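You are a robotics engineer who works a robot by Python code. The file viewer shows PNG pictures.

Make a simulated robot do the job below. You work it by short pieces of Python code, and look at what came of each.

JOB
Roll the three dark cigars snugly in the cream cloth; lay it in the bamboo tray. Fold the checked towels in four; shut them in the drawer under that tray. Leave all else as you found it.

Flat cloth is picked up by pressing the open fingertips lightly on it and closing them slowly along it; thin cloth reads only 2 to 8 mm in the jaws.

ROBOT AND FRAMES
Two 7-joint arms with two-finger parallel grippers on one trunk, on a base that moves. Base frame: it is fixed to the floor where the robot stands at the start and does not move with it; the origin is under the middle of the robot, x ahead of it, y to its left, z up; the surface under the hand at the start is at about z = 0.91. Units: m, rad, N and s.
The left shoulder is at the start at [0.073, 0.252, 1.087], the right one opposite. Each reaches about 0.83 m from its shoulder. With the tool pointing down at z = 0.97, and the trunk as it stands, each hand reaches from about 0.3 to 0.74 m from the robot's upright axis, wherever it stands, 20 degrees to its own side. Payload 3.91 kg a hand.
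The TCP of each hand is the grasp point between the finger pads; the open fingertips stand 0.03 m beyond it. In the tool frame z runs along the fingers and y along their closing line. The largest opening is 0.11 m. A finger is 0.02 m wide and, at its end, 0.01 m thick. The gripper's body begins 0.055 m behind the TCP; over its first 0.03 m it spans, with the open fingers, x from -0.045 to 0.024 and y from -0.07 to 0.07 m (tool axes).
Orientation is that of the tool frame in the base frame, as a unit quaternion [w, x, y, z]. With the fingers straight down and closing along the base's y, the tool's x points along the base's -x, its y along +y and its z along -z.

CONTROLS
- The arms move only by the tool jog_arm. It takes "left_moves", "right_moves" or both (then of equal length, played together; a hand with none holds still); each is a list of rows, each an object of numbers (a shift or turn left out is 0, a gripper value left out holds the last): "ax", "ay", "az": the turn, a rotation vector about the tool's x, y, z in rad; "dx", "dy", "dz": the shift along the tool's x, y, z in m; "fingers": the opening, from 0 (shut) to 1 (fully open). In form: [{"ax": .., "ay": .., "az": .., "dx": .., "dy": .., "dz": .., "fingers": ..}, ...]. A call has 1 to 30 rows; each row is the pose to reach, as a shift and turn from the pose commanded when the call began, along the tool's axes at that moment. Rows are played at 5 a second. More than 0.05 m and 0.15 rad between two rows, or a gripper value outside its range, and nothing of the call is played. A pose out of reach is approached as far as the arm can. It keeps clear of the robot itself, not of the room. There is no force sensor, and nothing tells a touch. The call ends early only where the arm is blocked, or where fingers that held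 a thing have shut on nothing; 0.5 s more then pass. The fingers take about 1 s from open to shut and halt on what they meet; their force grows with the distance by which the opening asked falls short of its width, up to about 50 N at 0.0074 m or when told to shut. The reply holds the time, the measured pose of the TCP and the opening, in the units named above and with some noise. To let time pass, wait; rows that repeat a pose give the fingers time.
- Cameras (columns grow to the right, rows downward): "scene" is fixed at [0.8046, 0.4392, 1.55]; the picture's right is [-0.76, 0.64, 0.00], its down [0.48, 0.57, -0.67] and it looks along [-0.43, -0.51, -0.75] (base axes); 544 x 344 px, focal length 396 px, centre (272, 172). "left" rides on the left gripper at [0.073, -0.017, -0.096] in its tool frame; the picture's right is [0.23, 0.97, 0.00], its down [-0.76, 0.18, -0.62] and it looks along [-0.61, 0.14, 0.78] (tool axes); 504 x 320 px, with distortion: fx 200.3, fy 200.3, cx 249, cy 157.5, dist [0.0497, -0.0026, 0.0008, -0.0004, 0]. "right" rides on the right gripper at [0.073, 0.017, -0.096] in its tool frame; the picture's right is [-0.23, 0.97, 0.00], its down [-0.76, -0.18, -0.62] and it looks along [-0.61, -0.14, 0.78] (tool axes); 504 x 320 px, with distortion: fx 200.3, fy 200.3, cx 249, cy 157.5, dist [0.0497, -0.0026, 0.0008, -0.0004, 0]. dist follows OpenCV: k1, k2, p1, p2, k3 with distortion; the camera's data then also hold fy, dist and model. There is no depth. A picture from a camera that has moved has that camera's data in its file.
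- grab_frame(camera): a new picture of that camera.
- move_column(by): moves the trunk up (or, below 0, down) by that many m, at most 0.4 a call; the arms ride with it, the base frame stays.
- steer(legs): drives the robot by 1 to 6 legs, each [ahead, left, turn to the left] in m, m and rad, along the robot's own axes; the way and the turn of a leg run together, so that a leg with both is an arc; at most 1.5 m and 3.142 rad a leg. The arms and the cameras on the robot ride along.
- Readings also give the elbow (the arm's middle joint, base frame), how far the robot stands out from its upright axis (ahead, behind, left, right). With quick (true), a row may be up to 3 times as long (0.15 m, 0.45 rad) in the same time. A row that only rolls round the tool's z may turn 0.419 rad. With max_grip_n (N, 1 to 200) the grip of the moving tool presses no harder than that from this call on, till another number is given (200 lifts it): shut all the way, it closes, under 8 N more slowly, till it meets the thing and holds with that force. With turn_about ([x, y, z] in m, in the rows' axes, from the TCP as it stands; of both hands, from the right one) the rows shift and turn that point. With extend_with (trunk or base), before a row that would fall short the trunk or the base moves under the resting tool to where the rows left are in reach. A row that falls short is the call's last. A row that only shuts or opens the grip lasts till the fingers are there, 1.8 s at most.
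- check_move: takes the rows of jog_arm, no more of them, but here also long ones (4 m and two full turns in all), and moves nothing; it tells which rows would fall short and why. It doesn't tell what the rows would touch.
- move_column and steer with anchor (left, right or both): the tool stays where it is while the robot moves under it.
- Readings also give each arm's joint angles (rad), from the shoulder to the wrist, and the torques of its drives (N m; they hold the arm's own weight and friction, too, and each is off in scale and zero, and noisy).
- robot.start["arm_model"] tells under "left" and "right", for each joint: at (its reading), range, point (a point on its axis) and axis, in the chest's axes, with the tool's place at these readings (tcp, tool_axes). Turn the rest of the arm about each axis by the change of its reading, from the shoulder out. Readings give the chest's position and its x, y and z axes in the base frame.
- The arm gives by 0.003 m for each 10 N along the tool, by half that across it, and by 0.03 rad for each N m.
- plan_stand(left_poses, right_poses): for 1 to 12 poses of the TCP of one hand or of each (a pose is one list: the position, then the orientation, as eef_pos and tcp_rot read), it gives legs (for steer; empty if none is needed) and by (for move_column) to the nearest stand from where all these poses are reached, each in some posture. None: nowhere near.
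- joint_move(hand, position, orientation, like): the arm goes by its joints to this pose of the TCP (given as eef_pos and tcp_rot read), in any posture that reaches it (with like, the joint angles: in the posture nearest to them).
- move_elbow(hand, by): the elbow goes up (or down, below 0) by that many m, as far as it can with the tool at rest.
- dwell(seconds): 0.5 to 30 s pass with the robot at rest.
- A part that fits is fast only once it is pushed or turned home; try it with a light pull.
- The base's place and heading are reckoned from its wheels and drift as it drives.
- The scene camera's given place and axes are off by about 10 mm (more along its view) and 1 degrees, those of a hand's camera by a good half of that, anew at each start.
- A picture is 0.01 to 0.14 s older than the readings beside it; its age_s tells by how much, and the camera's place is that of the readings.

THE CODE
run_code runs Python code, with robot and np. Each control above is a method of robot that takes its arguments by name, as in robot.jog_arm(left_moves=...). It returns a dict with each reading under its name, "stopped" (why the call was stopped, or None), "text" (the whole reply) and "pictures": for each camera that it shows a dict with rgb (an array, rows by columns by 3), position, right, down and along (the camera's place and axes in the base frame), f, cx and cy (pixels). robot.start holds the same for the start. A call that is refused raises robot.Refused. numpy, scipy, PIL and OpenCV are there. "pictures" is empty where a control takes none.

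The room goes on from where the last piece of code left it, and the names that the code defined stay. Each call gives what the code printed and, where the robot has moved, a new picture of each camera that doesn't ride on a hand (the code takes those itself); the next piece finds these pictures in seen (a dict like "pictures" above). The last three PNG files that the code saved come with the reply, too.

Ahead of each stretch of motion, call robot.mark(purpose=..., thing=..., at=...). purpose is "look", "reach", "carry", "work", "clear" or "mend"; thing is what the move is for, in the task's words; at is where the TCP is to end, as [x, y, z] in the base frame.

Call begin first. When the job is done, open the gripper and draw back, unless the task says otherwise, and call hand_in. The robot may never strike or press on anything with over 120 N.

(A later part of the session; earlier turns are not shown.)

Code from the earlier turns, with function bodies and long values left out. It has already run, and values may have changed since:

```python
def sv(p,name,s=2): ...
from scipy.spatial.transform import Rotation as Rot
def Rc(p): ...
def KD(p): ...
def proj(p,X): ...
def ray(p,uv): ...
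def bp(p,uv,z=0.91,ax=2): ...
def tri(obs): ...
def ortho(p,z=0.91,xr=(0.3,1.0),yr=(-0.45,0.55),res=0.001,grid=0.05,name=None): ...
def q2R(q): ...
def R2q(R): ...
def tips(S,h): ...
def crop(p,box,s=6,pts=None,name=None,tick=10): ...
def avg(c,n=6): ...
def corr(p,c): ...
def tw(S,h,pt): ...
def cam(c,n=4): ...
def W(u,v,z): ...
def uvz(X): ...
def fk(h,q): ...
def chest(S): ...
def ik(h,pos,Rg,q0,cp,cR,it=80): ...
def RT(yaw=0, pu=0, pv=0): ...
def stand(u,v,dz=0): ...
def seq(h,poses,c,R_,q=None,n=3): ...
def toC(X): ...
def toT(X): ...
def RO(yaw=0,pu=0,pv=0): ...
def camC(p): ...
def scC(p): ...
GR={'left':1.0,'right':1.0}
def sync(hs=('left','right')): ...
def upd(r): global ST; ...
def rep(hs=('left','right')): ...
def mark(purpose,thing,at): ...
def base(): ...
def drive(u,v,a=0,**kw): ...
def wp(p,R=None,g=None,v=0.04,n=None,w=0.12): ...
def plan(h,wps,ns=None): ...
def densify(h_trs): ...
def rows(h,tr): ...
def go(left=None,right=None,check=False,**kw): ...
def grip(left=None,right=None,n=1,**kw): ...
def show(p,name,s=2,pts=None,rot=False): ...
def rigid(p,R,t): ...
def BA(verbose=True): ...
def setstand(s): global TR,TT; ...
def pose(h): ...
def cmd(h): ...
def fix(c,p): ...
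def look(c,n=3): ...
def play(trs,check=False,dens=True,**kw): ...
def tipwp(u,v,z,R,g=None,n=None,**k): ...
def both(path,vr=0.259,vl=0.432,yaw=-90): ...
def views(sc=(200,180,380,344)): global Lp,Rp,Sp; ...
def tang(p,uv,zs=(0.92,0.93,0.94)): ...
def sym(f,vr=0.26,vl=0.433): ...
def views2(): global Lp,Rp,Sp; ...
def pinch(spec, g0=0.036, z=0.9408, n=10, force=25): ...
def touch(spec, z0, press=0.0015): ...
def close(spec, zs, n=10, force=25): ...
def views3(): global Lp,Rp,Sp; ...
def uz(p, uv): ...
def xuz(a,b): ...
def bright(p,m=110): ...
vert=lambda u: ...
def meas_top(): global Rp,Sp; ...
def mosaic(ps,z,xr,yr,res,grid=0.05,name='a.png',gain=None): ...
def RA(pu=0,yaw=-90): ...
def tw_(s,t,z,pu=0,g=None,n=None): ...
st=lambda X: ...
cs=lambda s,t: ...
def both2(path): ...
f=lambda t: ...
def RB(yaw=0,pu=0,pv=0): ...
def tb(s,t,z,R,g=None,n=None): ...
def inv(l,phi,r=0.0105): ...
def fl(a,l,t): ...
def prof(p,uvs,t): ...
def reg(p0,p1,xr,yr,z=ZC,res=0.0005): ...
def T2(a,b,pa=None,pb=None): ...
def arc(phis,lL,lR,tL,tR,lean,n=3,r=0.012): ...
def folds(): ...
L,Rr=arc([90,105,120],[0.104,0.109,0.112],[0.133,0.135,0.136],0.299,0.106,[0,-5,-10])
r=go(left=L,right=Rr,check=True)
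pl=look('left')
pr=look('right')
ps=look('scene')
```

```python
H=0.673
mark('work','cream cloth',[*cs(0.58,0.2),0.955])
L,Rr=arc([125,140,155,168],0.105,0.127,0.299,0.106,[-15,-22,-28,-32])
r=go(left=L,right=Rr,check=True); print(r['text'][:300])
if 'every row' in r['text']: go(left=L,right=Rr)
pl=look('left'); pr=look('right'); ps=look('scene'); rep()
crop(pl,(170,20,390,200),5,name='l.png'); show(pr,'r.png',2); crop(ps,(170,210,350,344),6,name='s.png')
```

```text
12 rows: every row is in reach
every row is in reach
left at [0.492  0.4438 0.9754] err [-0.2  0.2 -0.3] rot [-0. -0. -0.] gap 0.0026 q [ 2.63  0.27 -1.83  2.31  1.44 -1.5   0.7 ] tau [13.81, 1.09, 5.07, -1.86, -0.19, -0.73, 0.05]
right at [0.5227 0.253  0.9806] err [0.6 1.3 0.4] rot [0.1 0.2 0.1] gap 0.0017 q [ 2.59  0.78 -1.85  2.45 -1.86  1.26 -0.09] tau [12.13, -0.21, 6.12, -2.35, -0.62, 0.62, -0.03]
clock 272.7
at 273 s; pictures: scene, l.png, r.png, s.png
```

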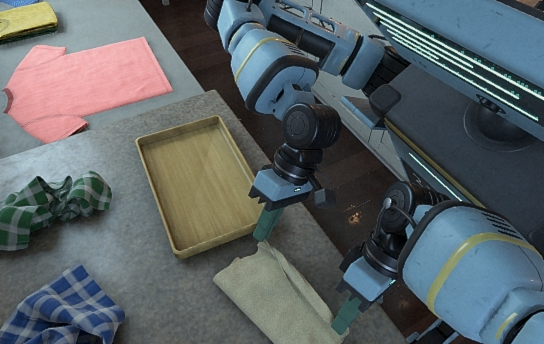

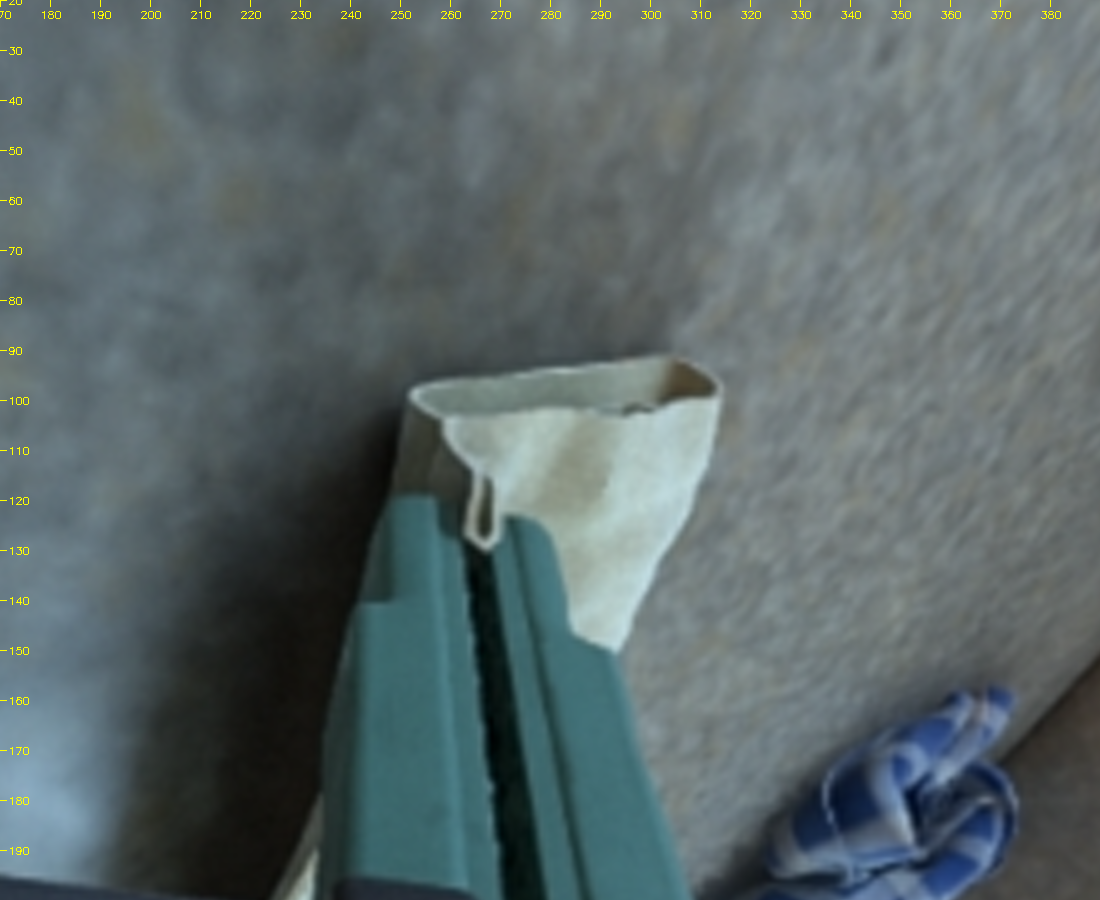

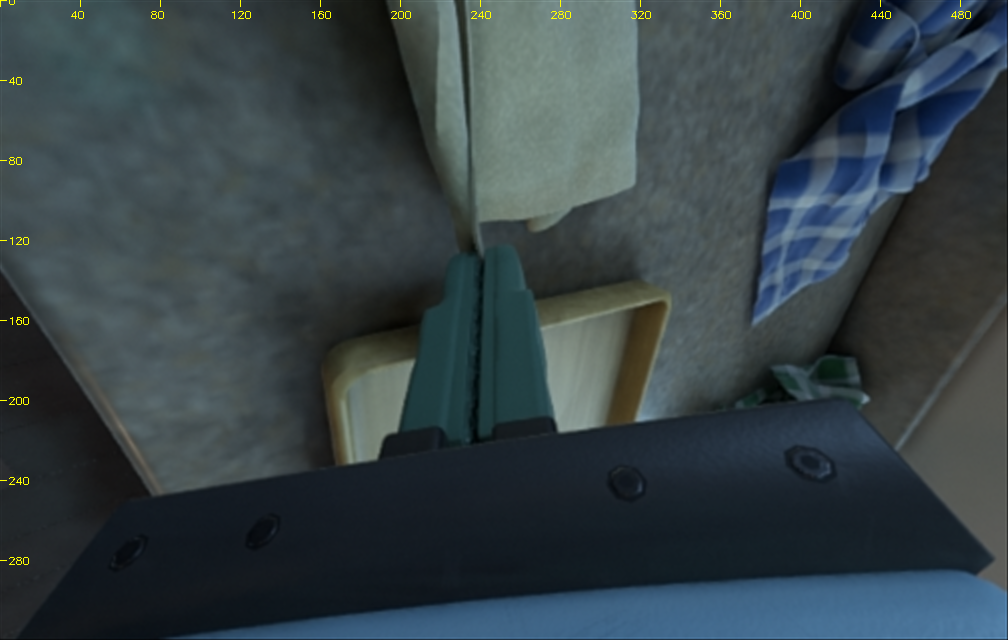

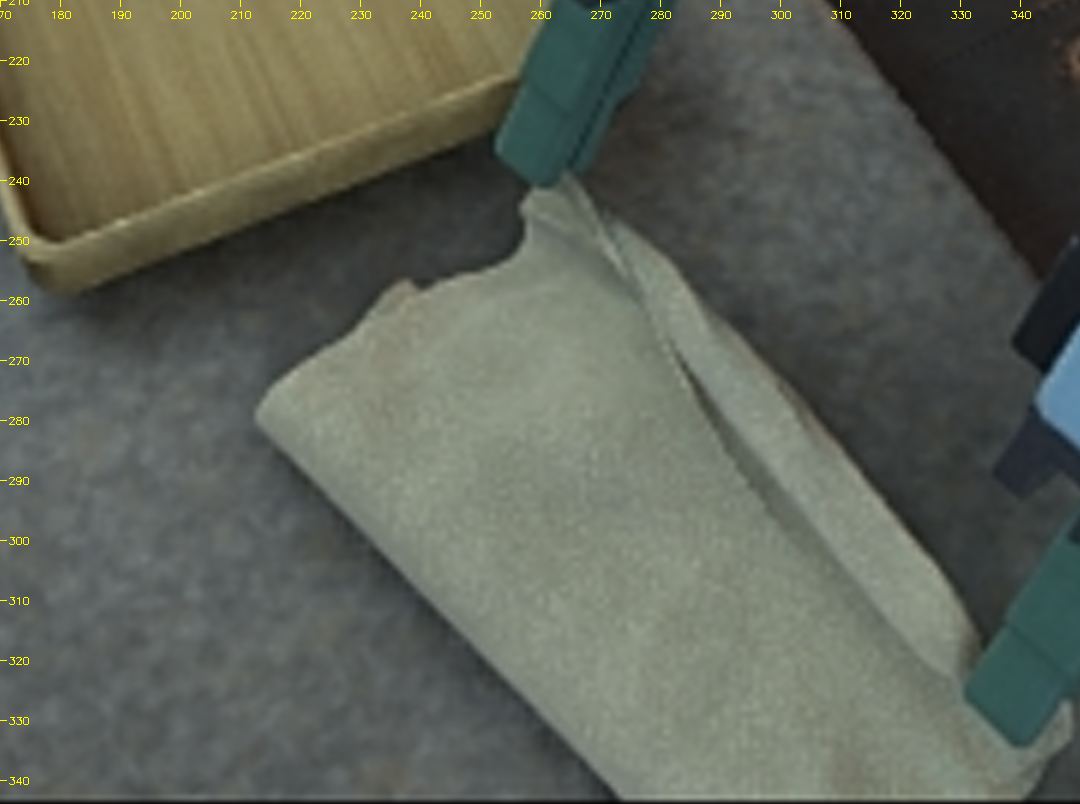

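```python
print([(float(a),float(b)) for a,b in prof(pl,[[252,99],[258,104],[266,114],[290,102],[310,99],[314,97],[305,91]],0.312)])
for h in('left','right'):
    p,R=pose(h); print(h,st(np.array([p+0.03*R[:,2]])),(p+0.03*R[:,2])[2])
R1=RB(0,-35)
L=[tb(0.600,0.299,0.940,R1,0,3),tb(0.592,0.299,0.930,R1,0,3)]; Rr=[tb(0.577,0.106,0.942,R1,0,3),tb(0.569,0.106,0.930,R1,0,3)]
r=go(left=L,right=Rr,check=True); print(r['text'][:300])
if 'every row' in r['text']: go(left=L,right=Rr)
pl=look('left'); pr=look('right'); ps=look('scene'); rep()
crop(pl,(170,20,390,200),5,name='l.png'); show(pr,'r.png',2); crop(ps,(190,210,370,344),6,name='s.png')
```

```text
[(0.6139, 0.9221), (0.614, 0.9306), (0.6108, 0.9456), (0.648, 0.9307), (0.6768, 0.9276), (0.6862, 0.9242), (0.6872, 0.9105)]
left [[0.6071, 0.2992]] 0.9499282950655061
right [[0.5865, 0.1072]] 0.9551281413679081
6 rows: right hand would fall short: row 3, 4, 5, 6 (row 3: joint 4 at its end (1 is at the shoulder); short by 0.004 m and 0.017 rad; the last pose is in reach with the trunk moved by -0.1 m; with extend_with the robot looks for a place from which the rows are in reach)
right hand would fall short: row 3, 4, 5, 6 (row 3: joint 4 at its end (1 is at the shoulder); short by 0.004 m and 0.017 rad; the last pose is in reach with the trunk moved by -0.1 m; with extend_with the robot looks for a place from which the rows are in reach)
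left at [0.492  0.4438 0.9754] err [-0.2  0.2 -0.3] rot [-0. -0. -0.] gap 0.0026 q [ 2.63  0.27 -1.83  2.31  1.44 -1.5   0.7 ] tau [13.81, 1.09, 5.07, -1.86, -0.19, -0.73, 0.05]
right at [0.5227 0.253  0.9806] err [0.6 1.3 0.4] rot [0.1 0.2 0.1] gap 0.0017 q [ 2.59  0.78 -1.85  2.45 -1.86  1.26 -0.09] tau [12.13, -0.21, 6.12, -2.35, -0.62, 0.62, -0.03]
clock 272.7
at 273 s; pictures: scene, l.png, r.png, s.png
```

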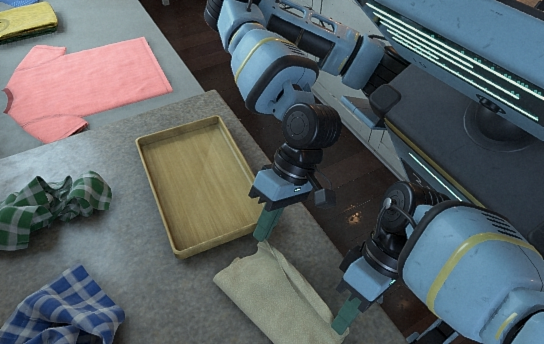

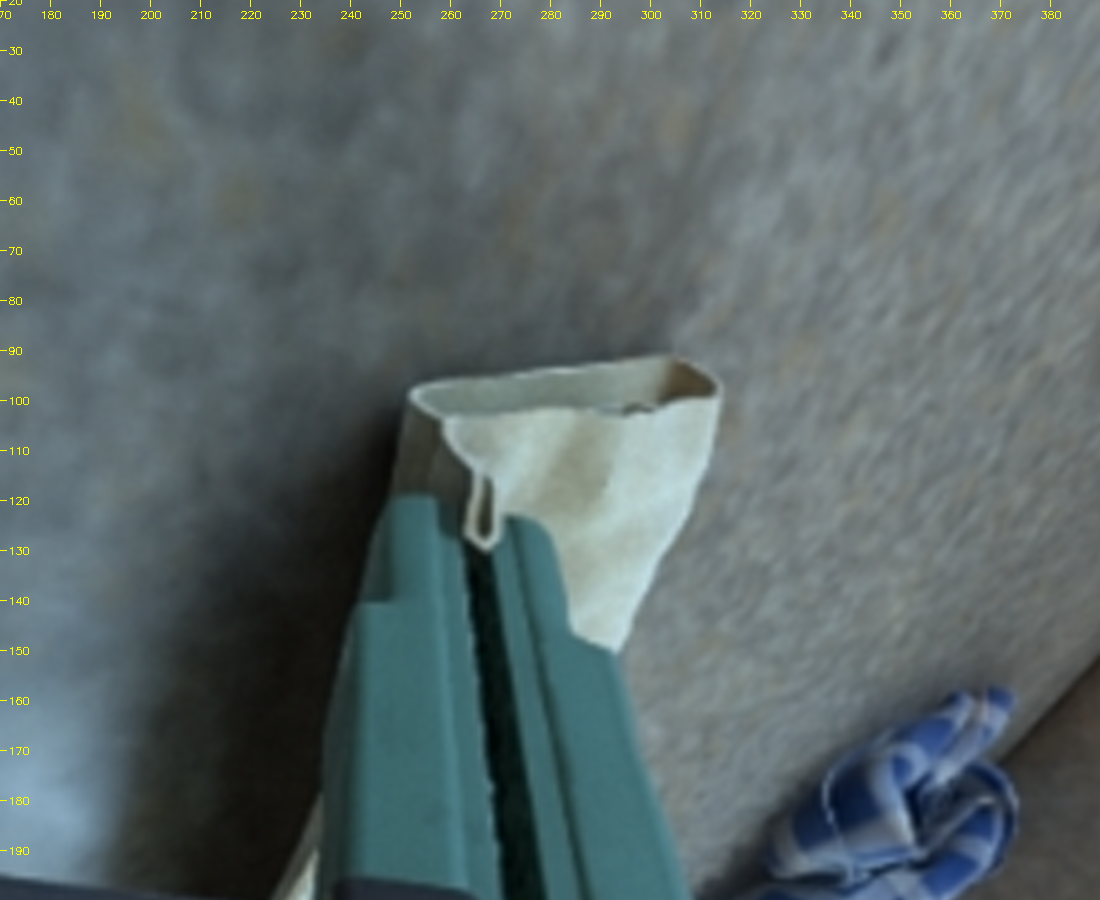

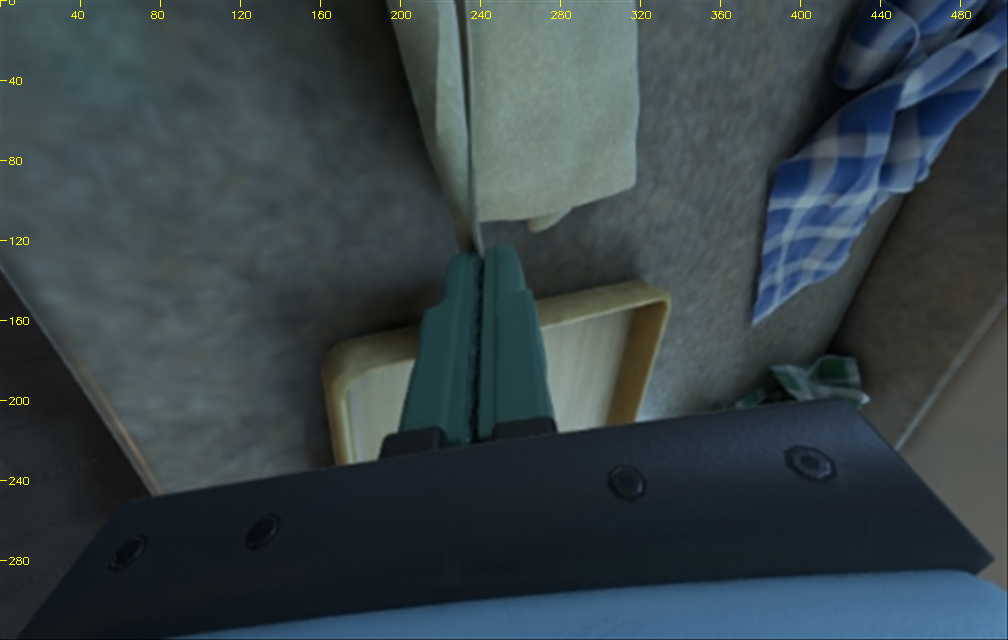

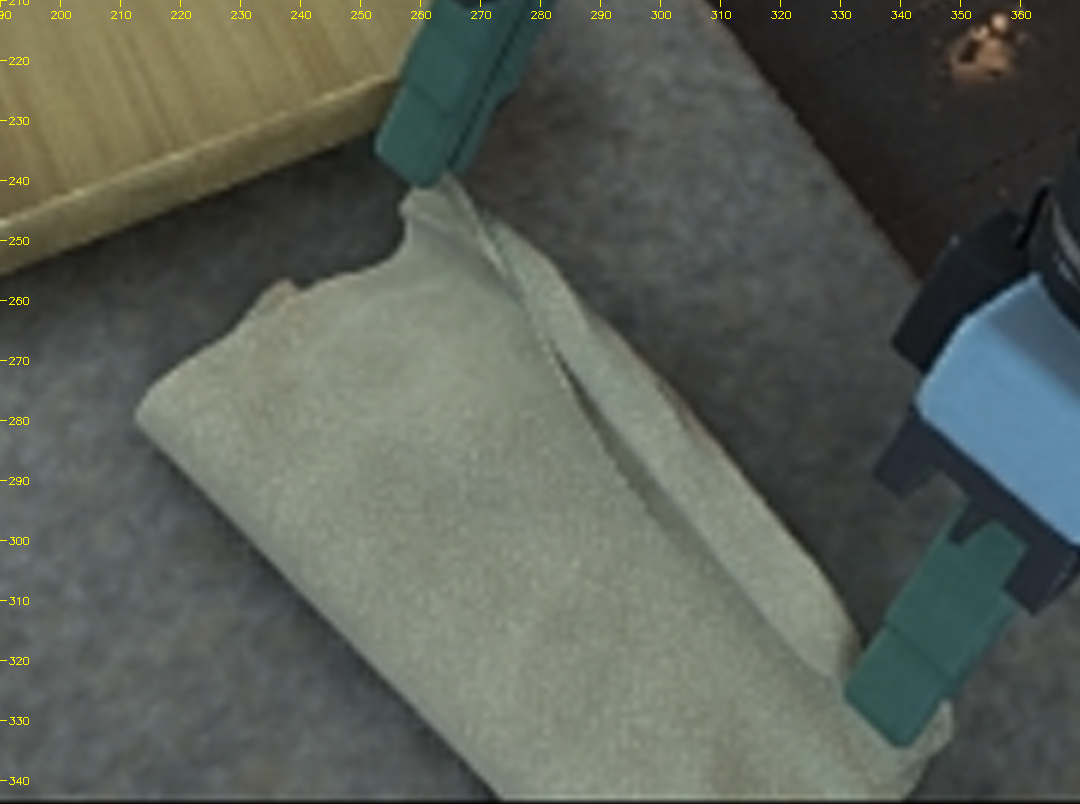

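```python
R1=RB(0,-35); R2=RB(0,-24)
L=[tb(0.600,0.299,0.940,R1,0,3),tb(0.592,0.299,0.930,R1,0,3)]; Rr=[tb(0.577,0.106,0.942,RB(0,-27),0,3),tb(0.569,0.106,0.930,R2,0,3)]
r=go(left=L,right=Rr,check=True); print(r['text'][:300])
if 'every row' in r['text']: go(left=L,right=Rr)
pl=look('left'); pr=look('right'); ps=look('scene'); rep()
crop(pl,(170,20,390,200),5,name='l.png'); show(pr,'r.png',2); crop(ps,(190,210,370,344),6,name='s.png')
```

```text
6 rows: every row is in reach
every row is in reach
left at [0.4765 0.4394 0.9549] err [0.2 0.1 0.3] rot [-0.1  0.3 -0.1] gap 0.0026 q [ 2.61  0.2  -1.87  2.36  1.37 -1.53  0.83] tau [12.74, 1.04, 4.89, -1.93, 0.13, -0.83, -0.01]
right at [0.5101 0.2494 0.9573] err [ 0.6  1.2 -0.1] rot [-0.  -0.1  0.2] gap 0.0017 q [ 2.55  0.77 -1.86  2.43 -1.76  1.27 -0.14] tau [12.28, -0.11, 5.96, -2.3, -0.43, 0.74, 0.02]
clock 274.4
at 274 s; pictures: scene, l.png, r.png, s.png
```

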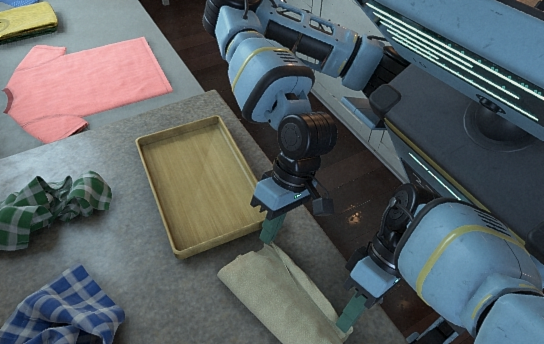

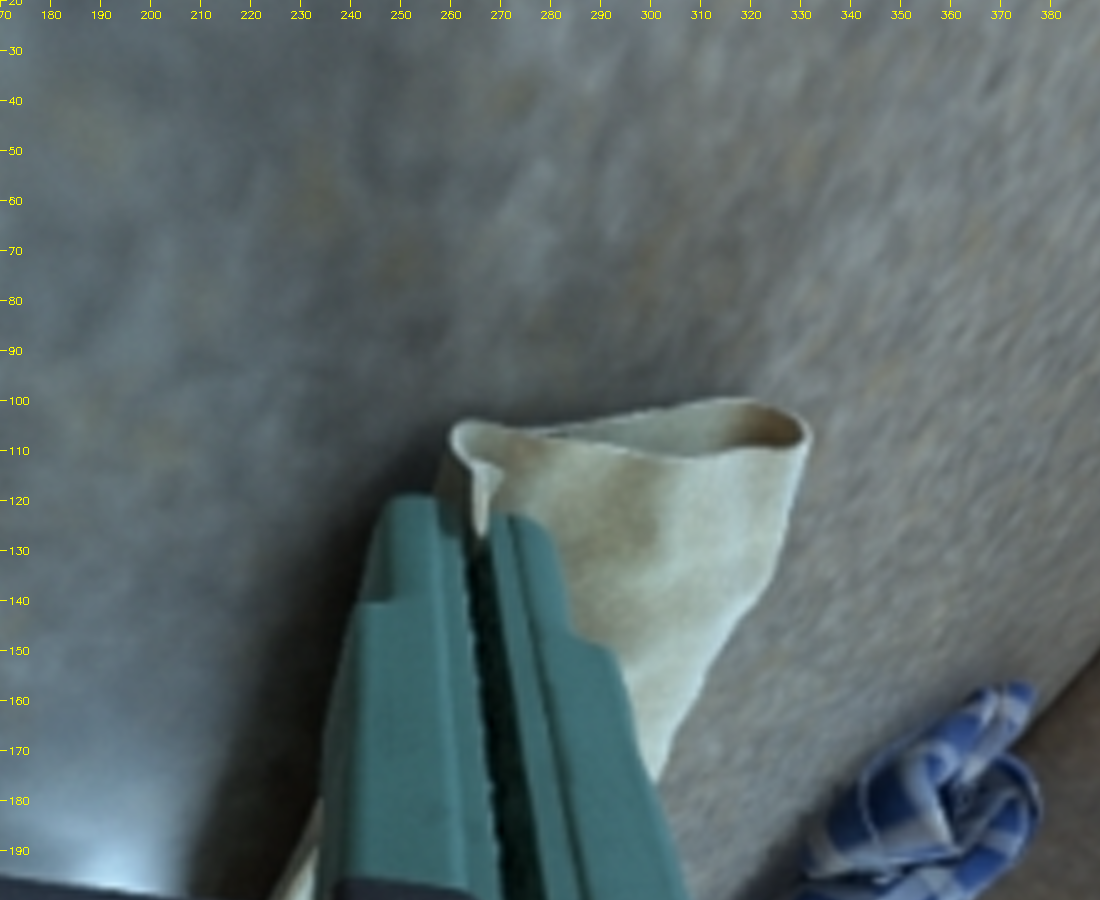

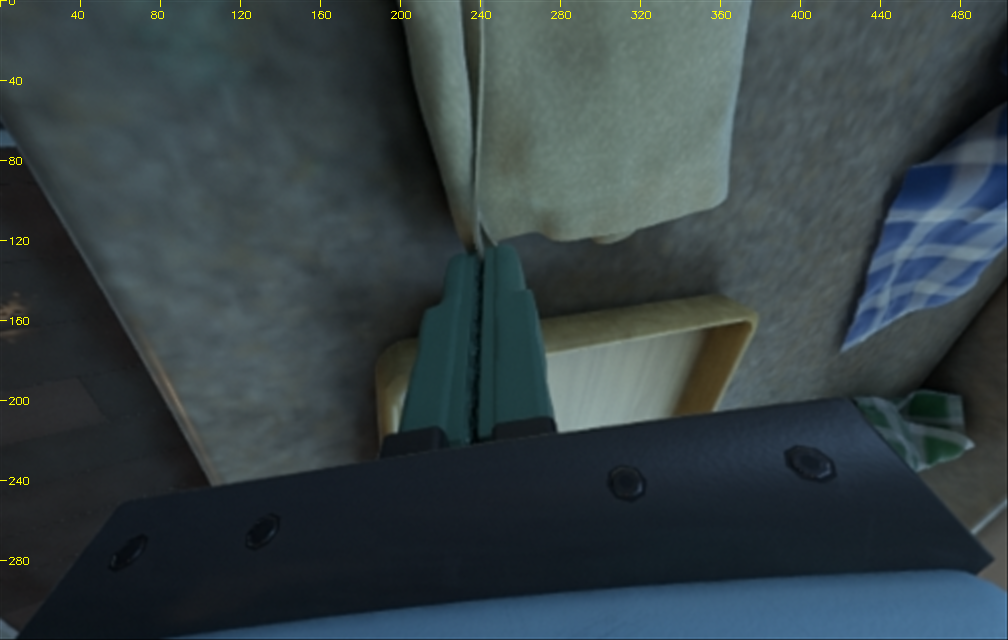

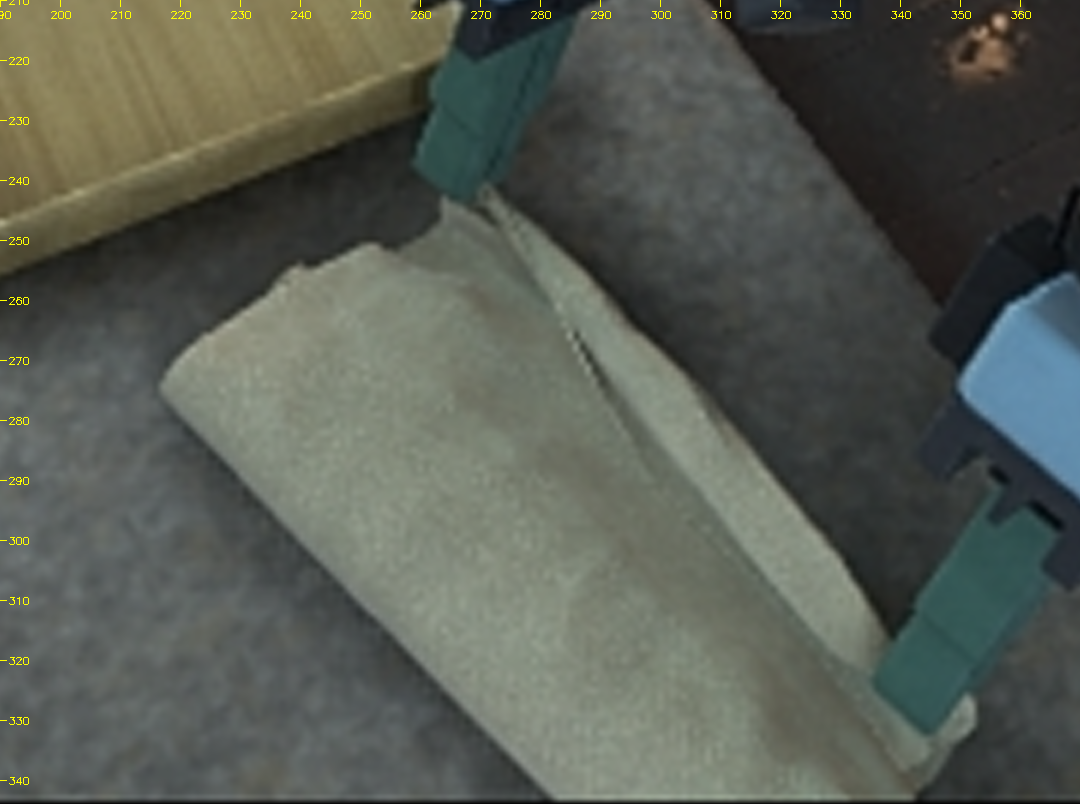

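```python
mark('clear','cream cloth',[*cs(0.60,0.2),1.03])
L=[tb(0.592,0.299,0.932,R1,0.016,3),tb(0.583,0.299,0.945,RB(0,-28),0.02,2),tb(0.60,0.36,1.02,RB(0,0),0.03,4)]
Rr=[tb(0.569,0.106,0.931,R2,0.016,3),tb(0.565,0.106,0.945,RB(0,-18),0.02,2),tb(0.62,0.125,1.02,RB(0,0),0.08,4)]
r=go(left=L,right=Rr,check=True); print(r['text'][:300])
if 'every row' in r['text']: go(left=L,right=Rr)
pl=look('left'); pr=look('right'); ps=look('scene'); rep()
show(pl,'l.png',2); show(pr,'r.png',2); crop(ps,(190,210,370,344),6,name='s.png')
```

```text
9 rows: every row is in reach
every row is in reach
left at [0.4843 0.5044 1.0501] err [-0.3 -0.3  0.1] rot [-0.1 -0.2 -0.2] gap 0.0302 q [ 2.59  0.63 -1.61  2.1   2.03 -1.58  0.16] tau [14.42, -1.65, 6.66, -3.06, -0.08, 0.02, 0.06]
right at [0.5658 0.2829 1.0505] err [ 0.3 -0.3  0.5] rot [0.1 0.2 0.2] gap 0.0798 q [ 2.62  0.51 -1.74  1.79 -1.12  1.56 -0.59] tau [16.59, 0.25, 6.25, -2.87, -0.12, 0.13, 0.09]
clock 276.9
at 277 s; pictures: scene, l.png, r.png, s.png
```

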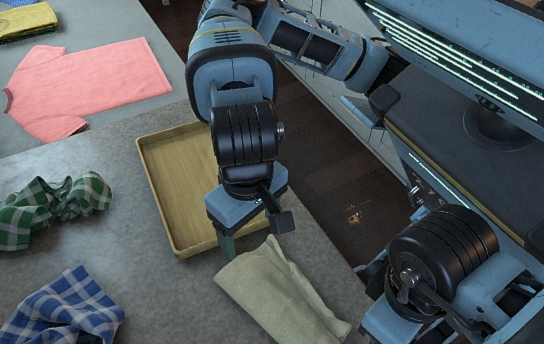

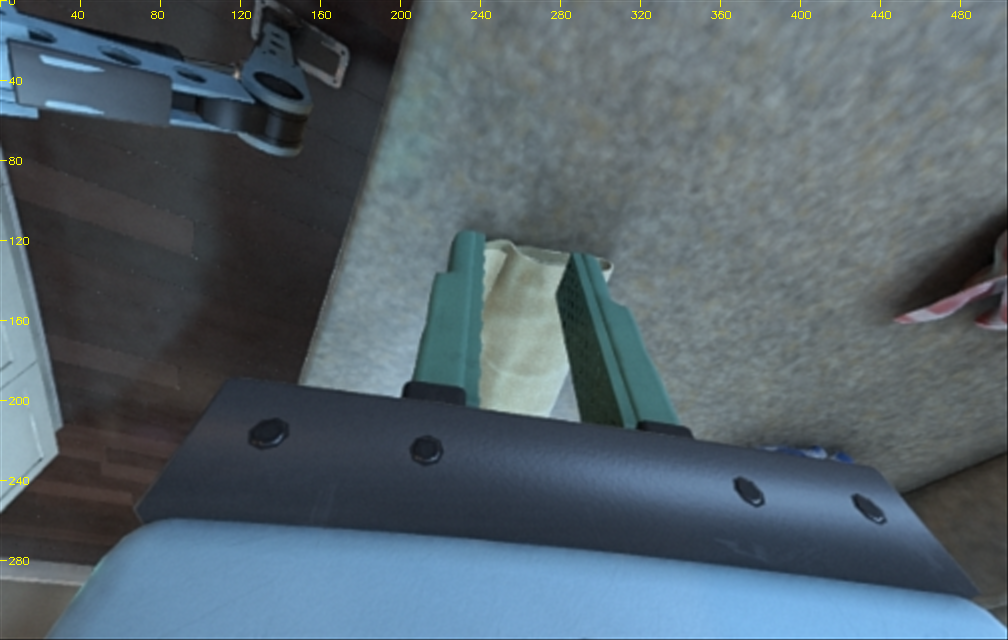

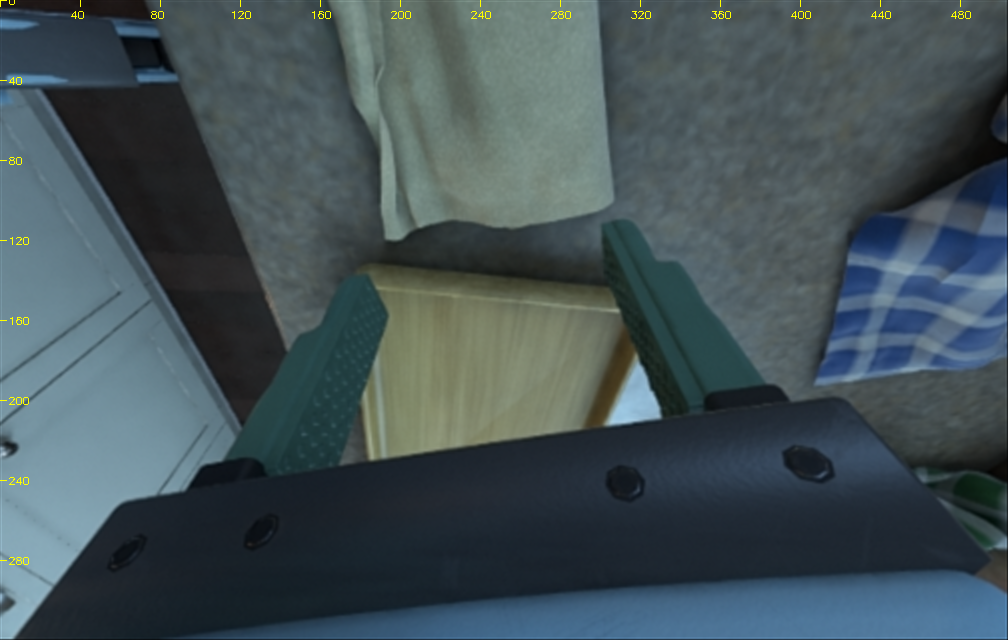

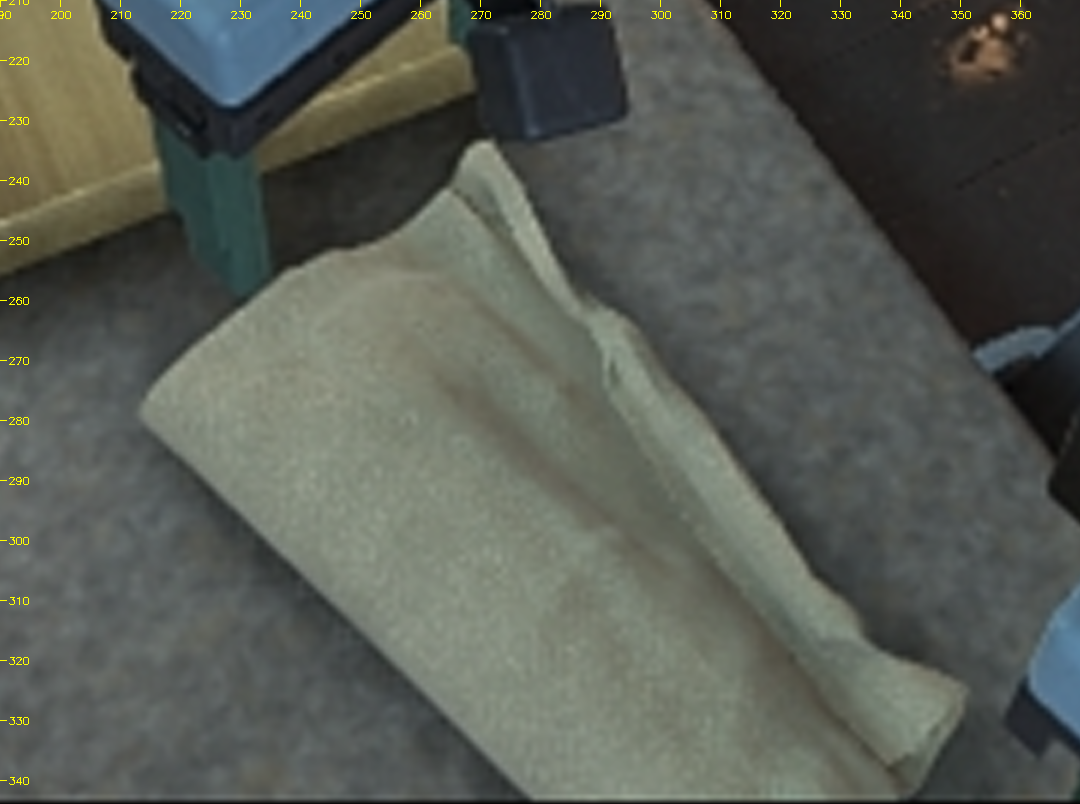

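```python
print('front R',st(bp(pr,[[306,100],[302,50],[299,0]],0.922)))
print('front S',st(bp(ps,[[213.5,278],[245,310],[278,343]],0.921)))
print('rear shade S',st(bp(ps,[[262,256],[280,275],[300,298],[320,322],[338,338]],0.924)))
print('rear shade R',st(bp(pr,[[232,95],[222,55],[210,10]],0.924)))
print('tail S',st(bp(ps,[[270,234],[293,262],[310,282],[330,312],[351,325]],0.92)))
print('green',bp(ps,[[111,195],[110,208],[105,180],[92,172],[85,213]],0.92).round(3))
crop(pl,(220,105,320,215),9,name='l.png'); crop(bright(pr,1.4) if False else pr,(160,0,320,130),7,name='r.png')
```

```text
front R [[0.6837, 0.0967], [0.6819, 0.1481], [0.6812, 0.186]]
front S [[0.6825, 0.0957], [0.6817, 0.1742], [0.6803, 0.2475]]
rear shade S [[0.5958, 0.1245], [0.599, 0.1721], [0.6047, 0.2236], [0.6112, 0.2723], [0.6102, 0.3077]]
rear shade R [[0.6044, 0.1217], [0.6057, 0.1616], [0.6062, 0.1963]]
tail S [[0.552, 0.1005], [0.5635, 0.1696], [0.5703, 0.2155], [0.586, 0.2725], [0.5785, 0.3091]]
green [[ 0.738  0.009  0.92 ]
 [ 0.748  0.04   0.92 ]
 [ 0.738 -0.036  0.92 ]
 [ 0.756 -0.071  0.92 ]
 [ 0.793  0.028  0.92 ]]
at 277 s; pictures: l.png, r.png
```

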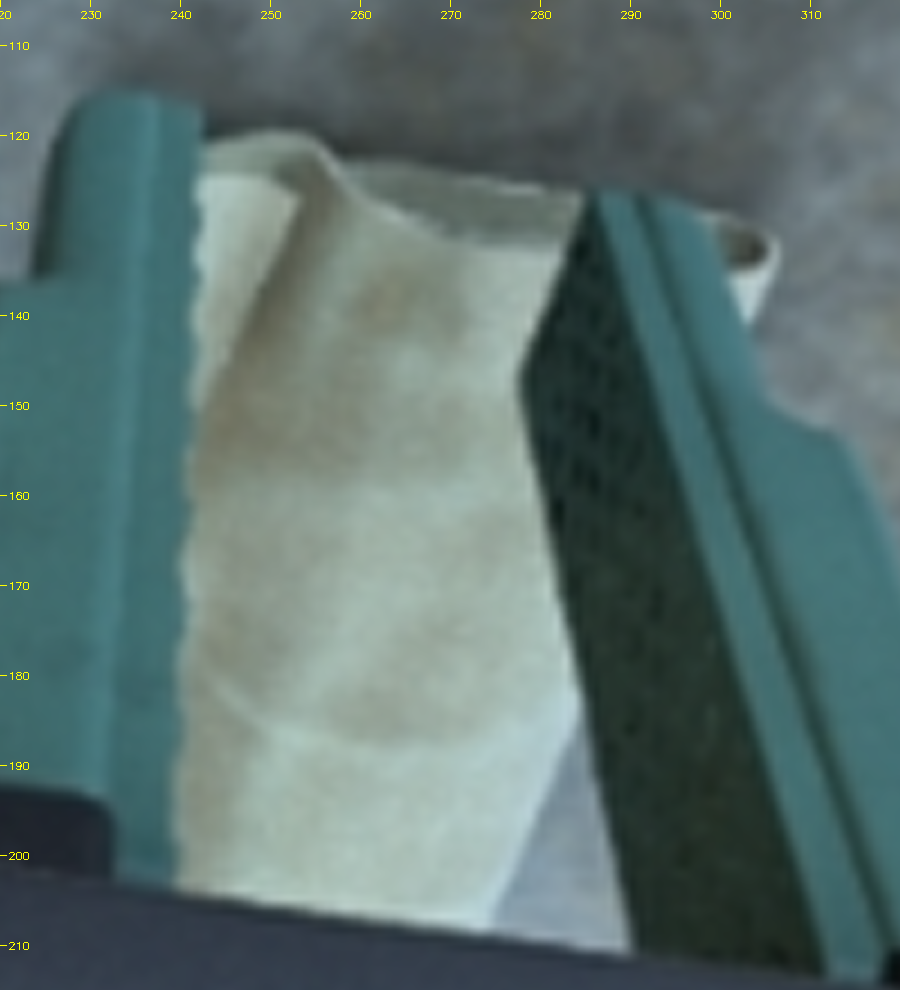

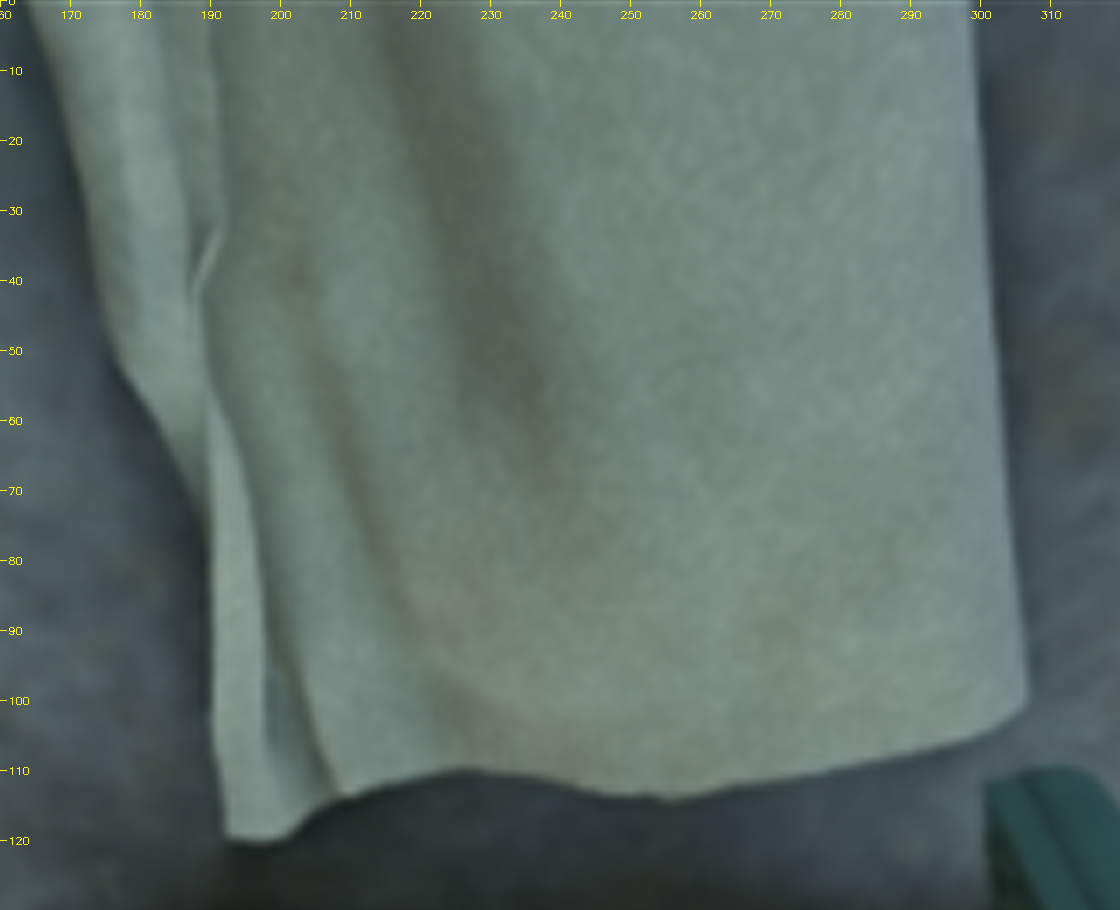

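```python
mark('reach','cream cloth roll',[*cs(0.644,0.205),0.947])
R0=RB(0.5,0)
L=[wp([0.52,0.60,1.09],RO(-60,0,0),0.035,n=4),wp([0.57,0.68,1.14],RO(-25,0,0),0.035,n=5),wp([0.59,0.70,1.15],RO(-10,0,0),0.035,n=3)]
Rr=[tb(0.640,0.185,0.985,R0,0.09,4),tb(0.644,0.205,0.945,R0,0.09,5),tb(0.644,0.205,0.9165,R0,0.09,3)]
r=go(left=L,right=Rr,check=True); print(r['text'][:300])
if 'every row' in r['text']: go(left=L,right=Rr)
pl=look('left'); pr=look('right'); ps=look('scene'); rep()
show(pl,'l.png',2); show(pr,'r.png',2)
```

```text
12 rows: every row is in reach
every row is in reach
left at [0.5901 0.7014 1.1493] err [ 0.1  1.4 -0.7] rot [-0.   0.2  0.2] gap 0.0333 q [ 2.78  0.88 -1.77  1.59  2.01 -1.89  0.56] tau [13.98, -5.68, 6.85, -2.83, -0.09, 0.04, -0.01]
right at [0.5685 0.3673 0.9463] err [ 0.8  0.6 -0.2] rot [-0.1  0.1  0.1] gap 0.0902 q [ 2.45  0.28 -1.83  1.74 -1.26  1.37 -0.46] tau [18.08, 1.58, 7.6, -1.86, 0.01, 0.22, 0.03]
clock 279.8
at 280 s; pictures: scene, l.png, r.png
```

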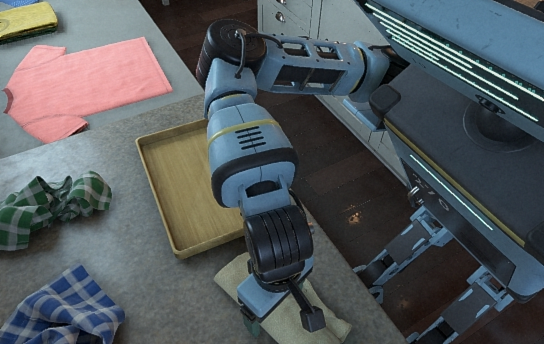

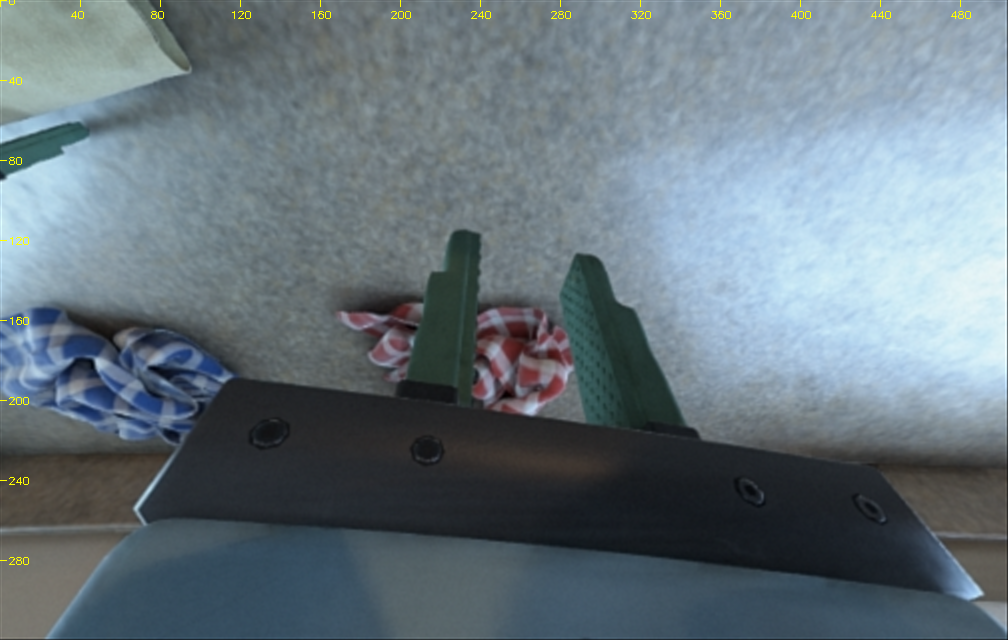

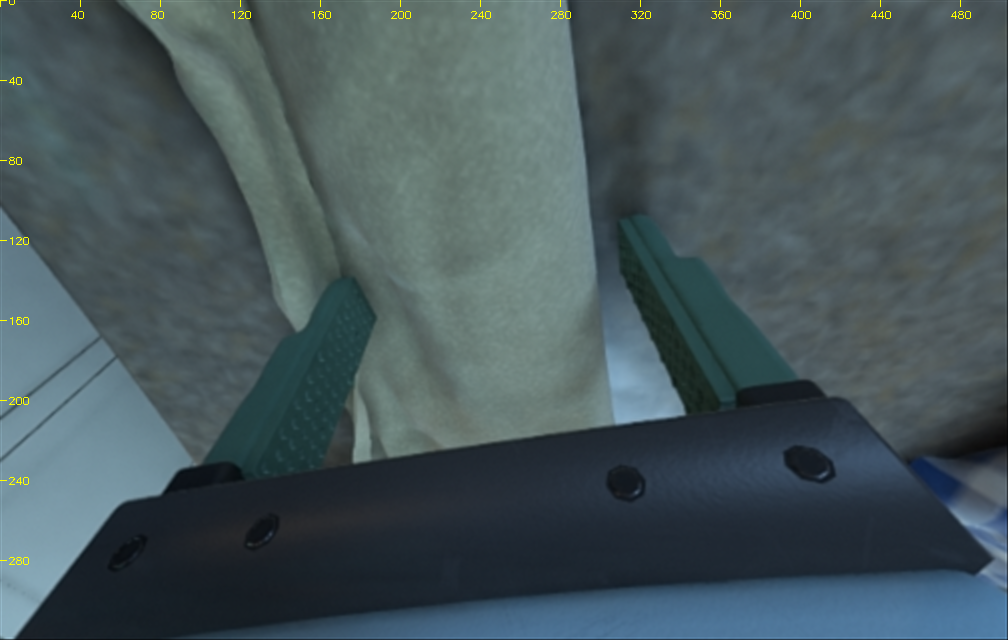

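```python
PL_red0=pl
go(right=[tb(0.647,0.205,0.9155,R0,0.052,6),tb(0.647,0.205,0.9155,R0,0.052,1)],max_grip_n=4)
rep(['right']); pr=look('right'); pl=look('left')
show(pr,'r.png',2); crop(pl,(0,0,130,110),8,name='l.png')
```

```text
right at [0.5712 0.3681 0.9463] err [0.6 0.7 0.8] rot [-0.2  0.1  0.1] gap 0.056 q [ 2.45  0.27 -1.83  1.72 -1.26  1.37 -0.47] tau [16.31, 1.46, 6.59, -2.02, 0.13, 0.24, 0.03]
clock 283.1
at 283 s; pictures: scene, r.png, l.png
```

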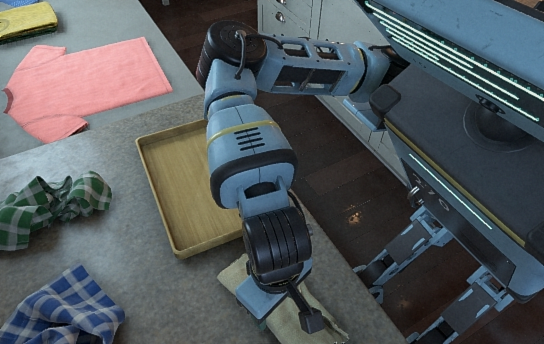

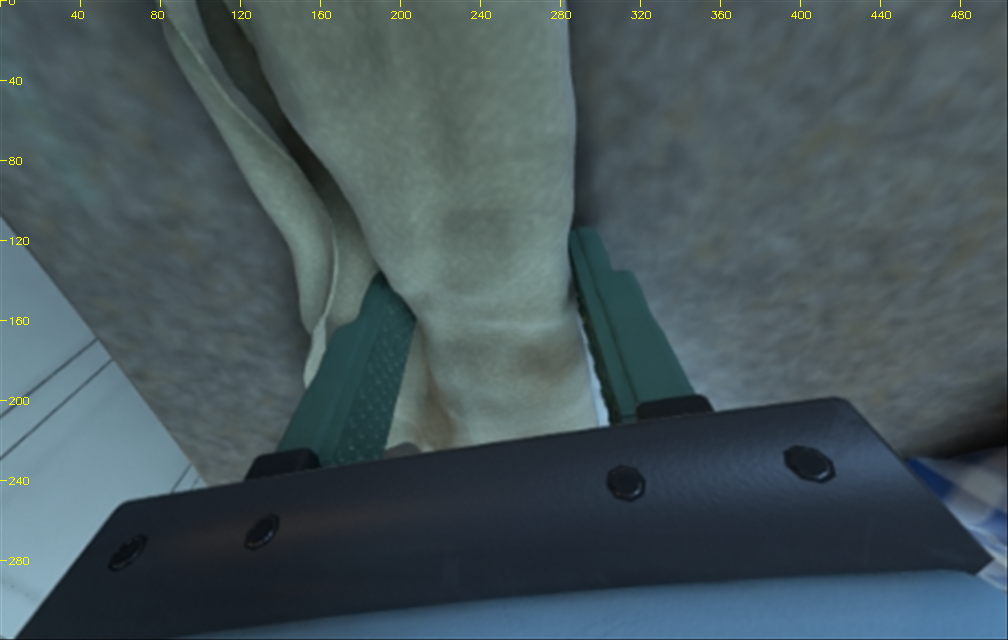

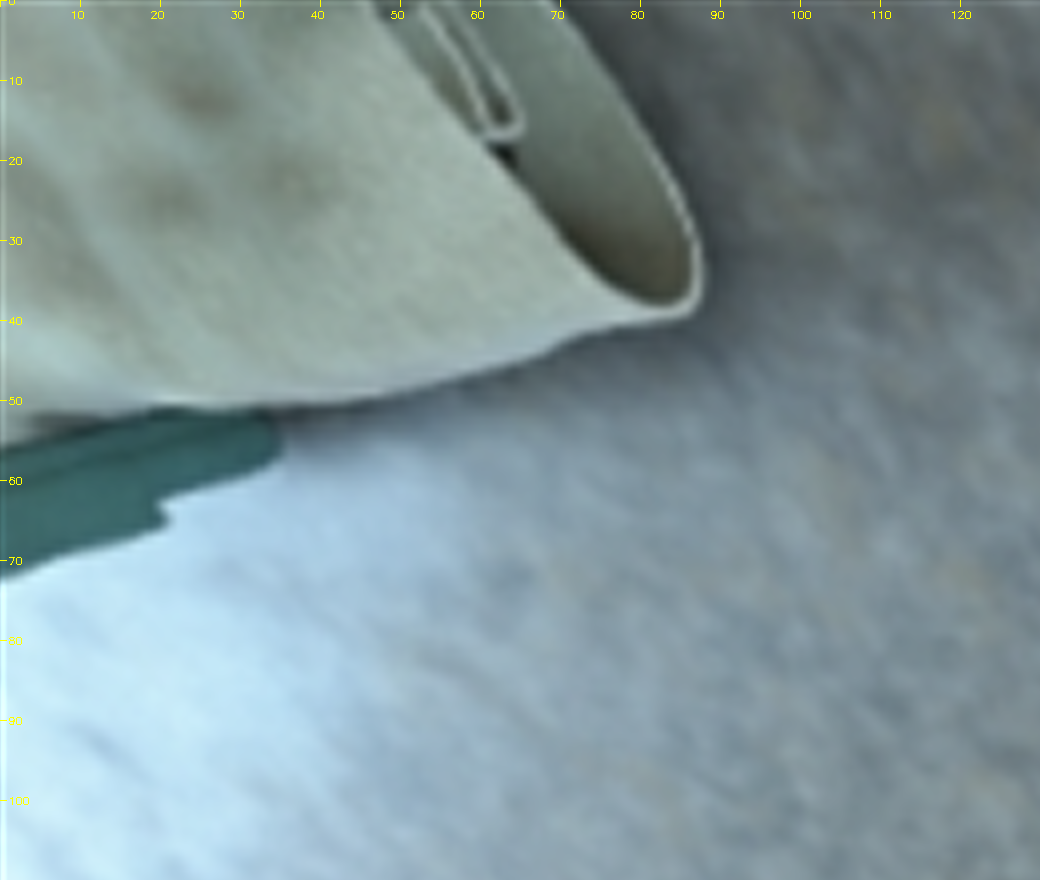

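```python
mark('carry','cream cloth roll',[0.567,0.056,0.95])
GR['right']=0.045
def RY(yawC,pu): return Rot.from_euler('z',np.radians(yawC)).as_matrix()@RO(-90,pu,0)
W=[tb(0.647,0.205,0.935,R0,0.045,3),tipwp(0.59,0.335,0.975,RY(12,-12),0.045,n=4),tipwp(0.62,0.27,0.99,RY(6,-22),0.045,n=4)]
r=go(right=W,check=True); print(r['text'][:300])
if 'every row' in r['text']: go(right=W,max_grip_n=4)
pl=look('left'); pr=look('right'); ps=look('scene'); rep()
show(pl,'l.png',2); show(pr,'r.png',2); crop(ps,(140,170,340,344),5,name='s.png')
```

```text
11 rows: every row is in reach
every row is in reach
STOPPED stopped in row 7 (right hand): the held thing left the tool; the commanded pose is now the measured one
clock: 284.7
left_eef_pos: [0.7134, 0.5811, 1.147]
left_tcp_rot: [-0.001, 0.181, 0.984, -0.001]
left_finger_gap: 0.0333
left_joint angles: [2.779, 0.878, -1.77, 1.585, 2.012, -1.887, 0.557]
left_joint torques: [14.5, -5.9, 7.26, -2.85, -0.03, 0.05, 0.01]
left_elbow: [0.518, 0.7939, 1.229]
right_eef_pos: [0.6355, 0.2298, 0.9984]
right_tcp_rot: [0.055, 0.693, 0.717, 0.055]
right_finger_gap: 0.0429
right_joint angles: [2.569, 0.363, -1.815, 1.822, -1.311, 1.347, -0.391]
right_joint torques: [16.82, 0.59, 6.88, -3.18, -0.13, 0.06, 0.07]
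right_elbow: [0.4659, -0.0431, 1.225]
right joints allow a turn about the tool's z of: [3.491, -2.618]
trunk travel left (down, up): [-0.352, 0.163]
robot x, y, heading: [0.1688, 0.3596, -0.188]
stands out: [0.54, 0.31, 0.56, 0.41]
chest position: [0.2266, 0.3506, 1.0976]
chest axes: [[0.8459, -0.1578, -0.5095], [0.1836, 0.983, 0.0003], [0.5008, -0.0938, 0.8605]]
stopped in row 7 (right hand): the held thing left the tool; the commanded pose is now the measured one
Traceback (most recent call last):
  File "code121", line 6, in <module>
    if 'every row' in r['text']: go(right=W,max_grip_n=4)
                                 ~~^^^^^^^^^^^^^^^^^^^^^^
  File "code9", line 93, in go
    return play(trs,check,**kw)
  File "code12", line 28, in play
    sync(list(trs)); raise RuntimeError('move ended short')
                     ^^^^^^^^^^^^^^^^^^^^^^^^^^^^^^^^^^^^^^
RuntimeError: move ended short
at 285 s; pictures: scene
```

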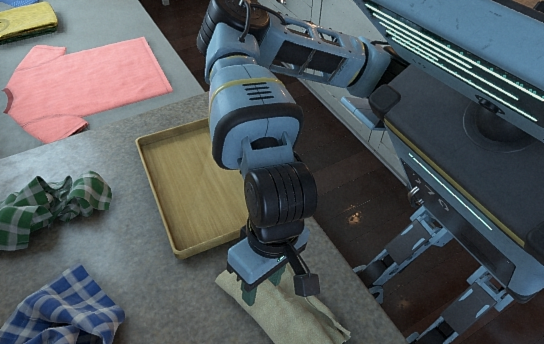

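```python
pl=look('left'); pr=look('right'); ps=look('scene'); rep()
crop(pl,(0,0,130,110),8,name='l.png'); show(pr,'r.png',2); crop(ps,(190,210,370,344),6,name='s.png')
```

```text
left at [0.5901 0.701  1.1495] err [ 0.1  1.  -0.5] rot [-0.1  0.1  0.1] gap 0.0333 q [ 2.78  0.88 -1.77  1.58  2.01 -1.89  0.56] tau [14.5, -5.9, 7.26, -2.85, -0.03, 0.05, 0.01]
right at [0.5798 0.3467 0.9958] err [0. 0. 0.] rot [0. 0. 0.] gap 0.0429 q [ 2.57  0.36 -1.82  1.82 -1.31  1.35 -0.39] tau [16.82, 0.59, 6.88, -3.18, -0.13, 0.06, 0.07]
clock 284.7
at 285 s; pictures: l.png, r.png, s.png
```

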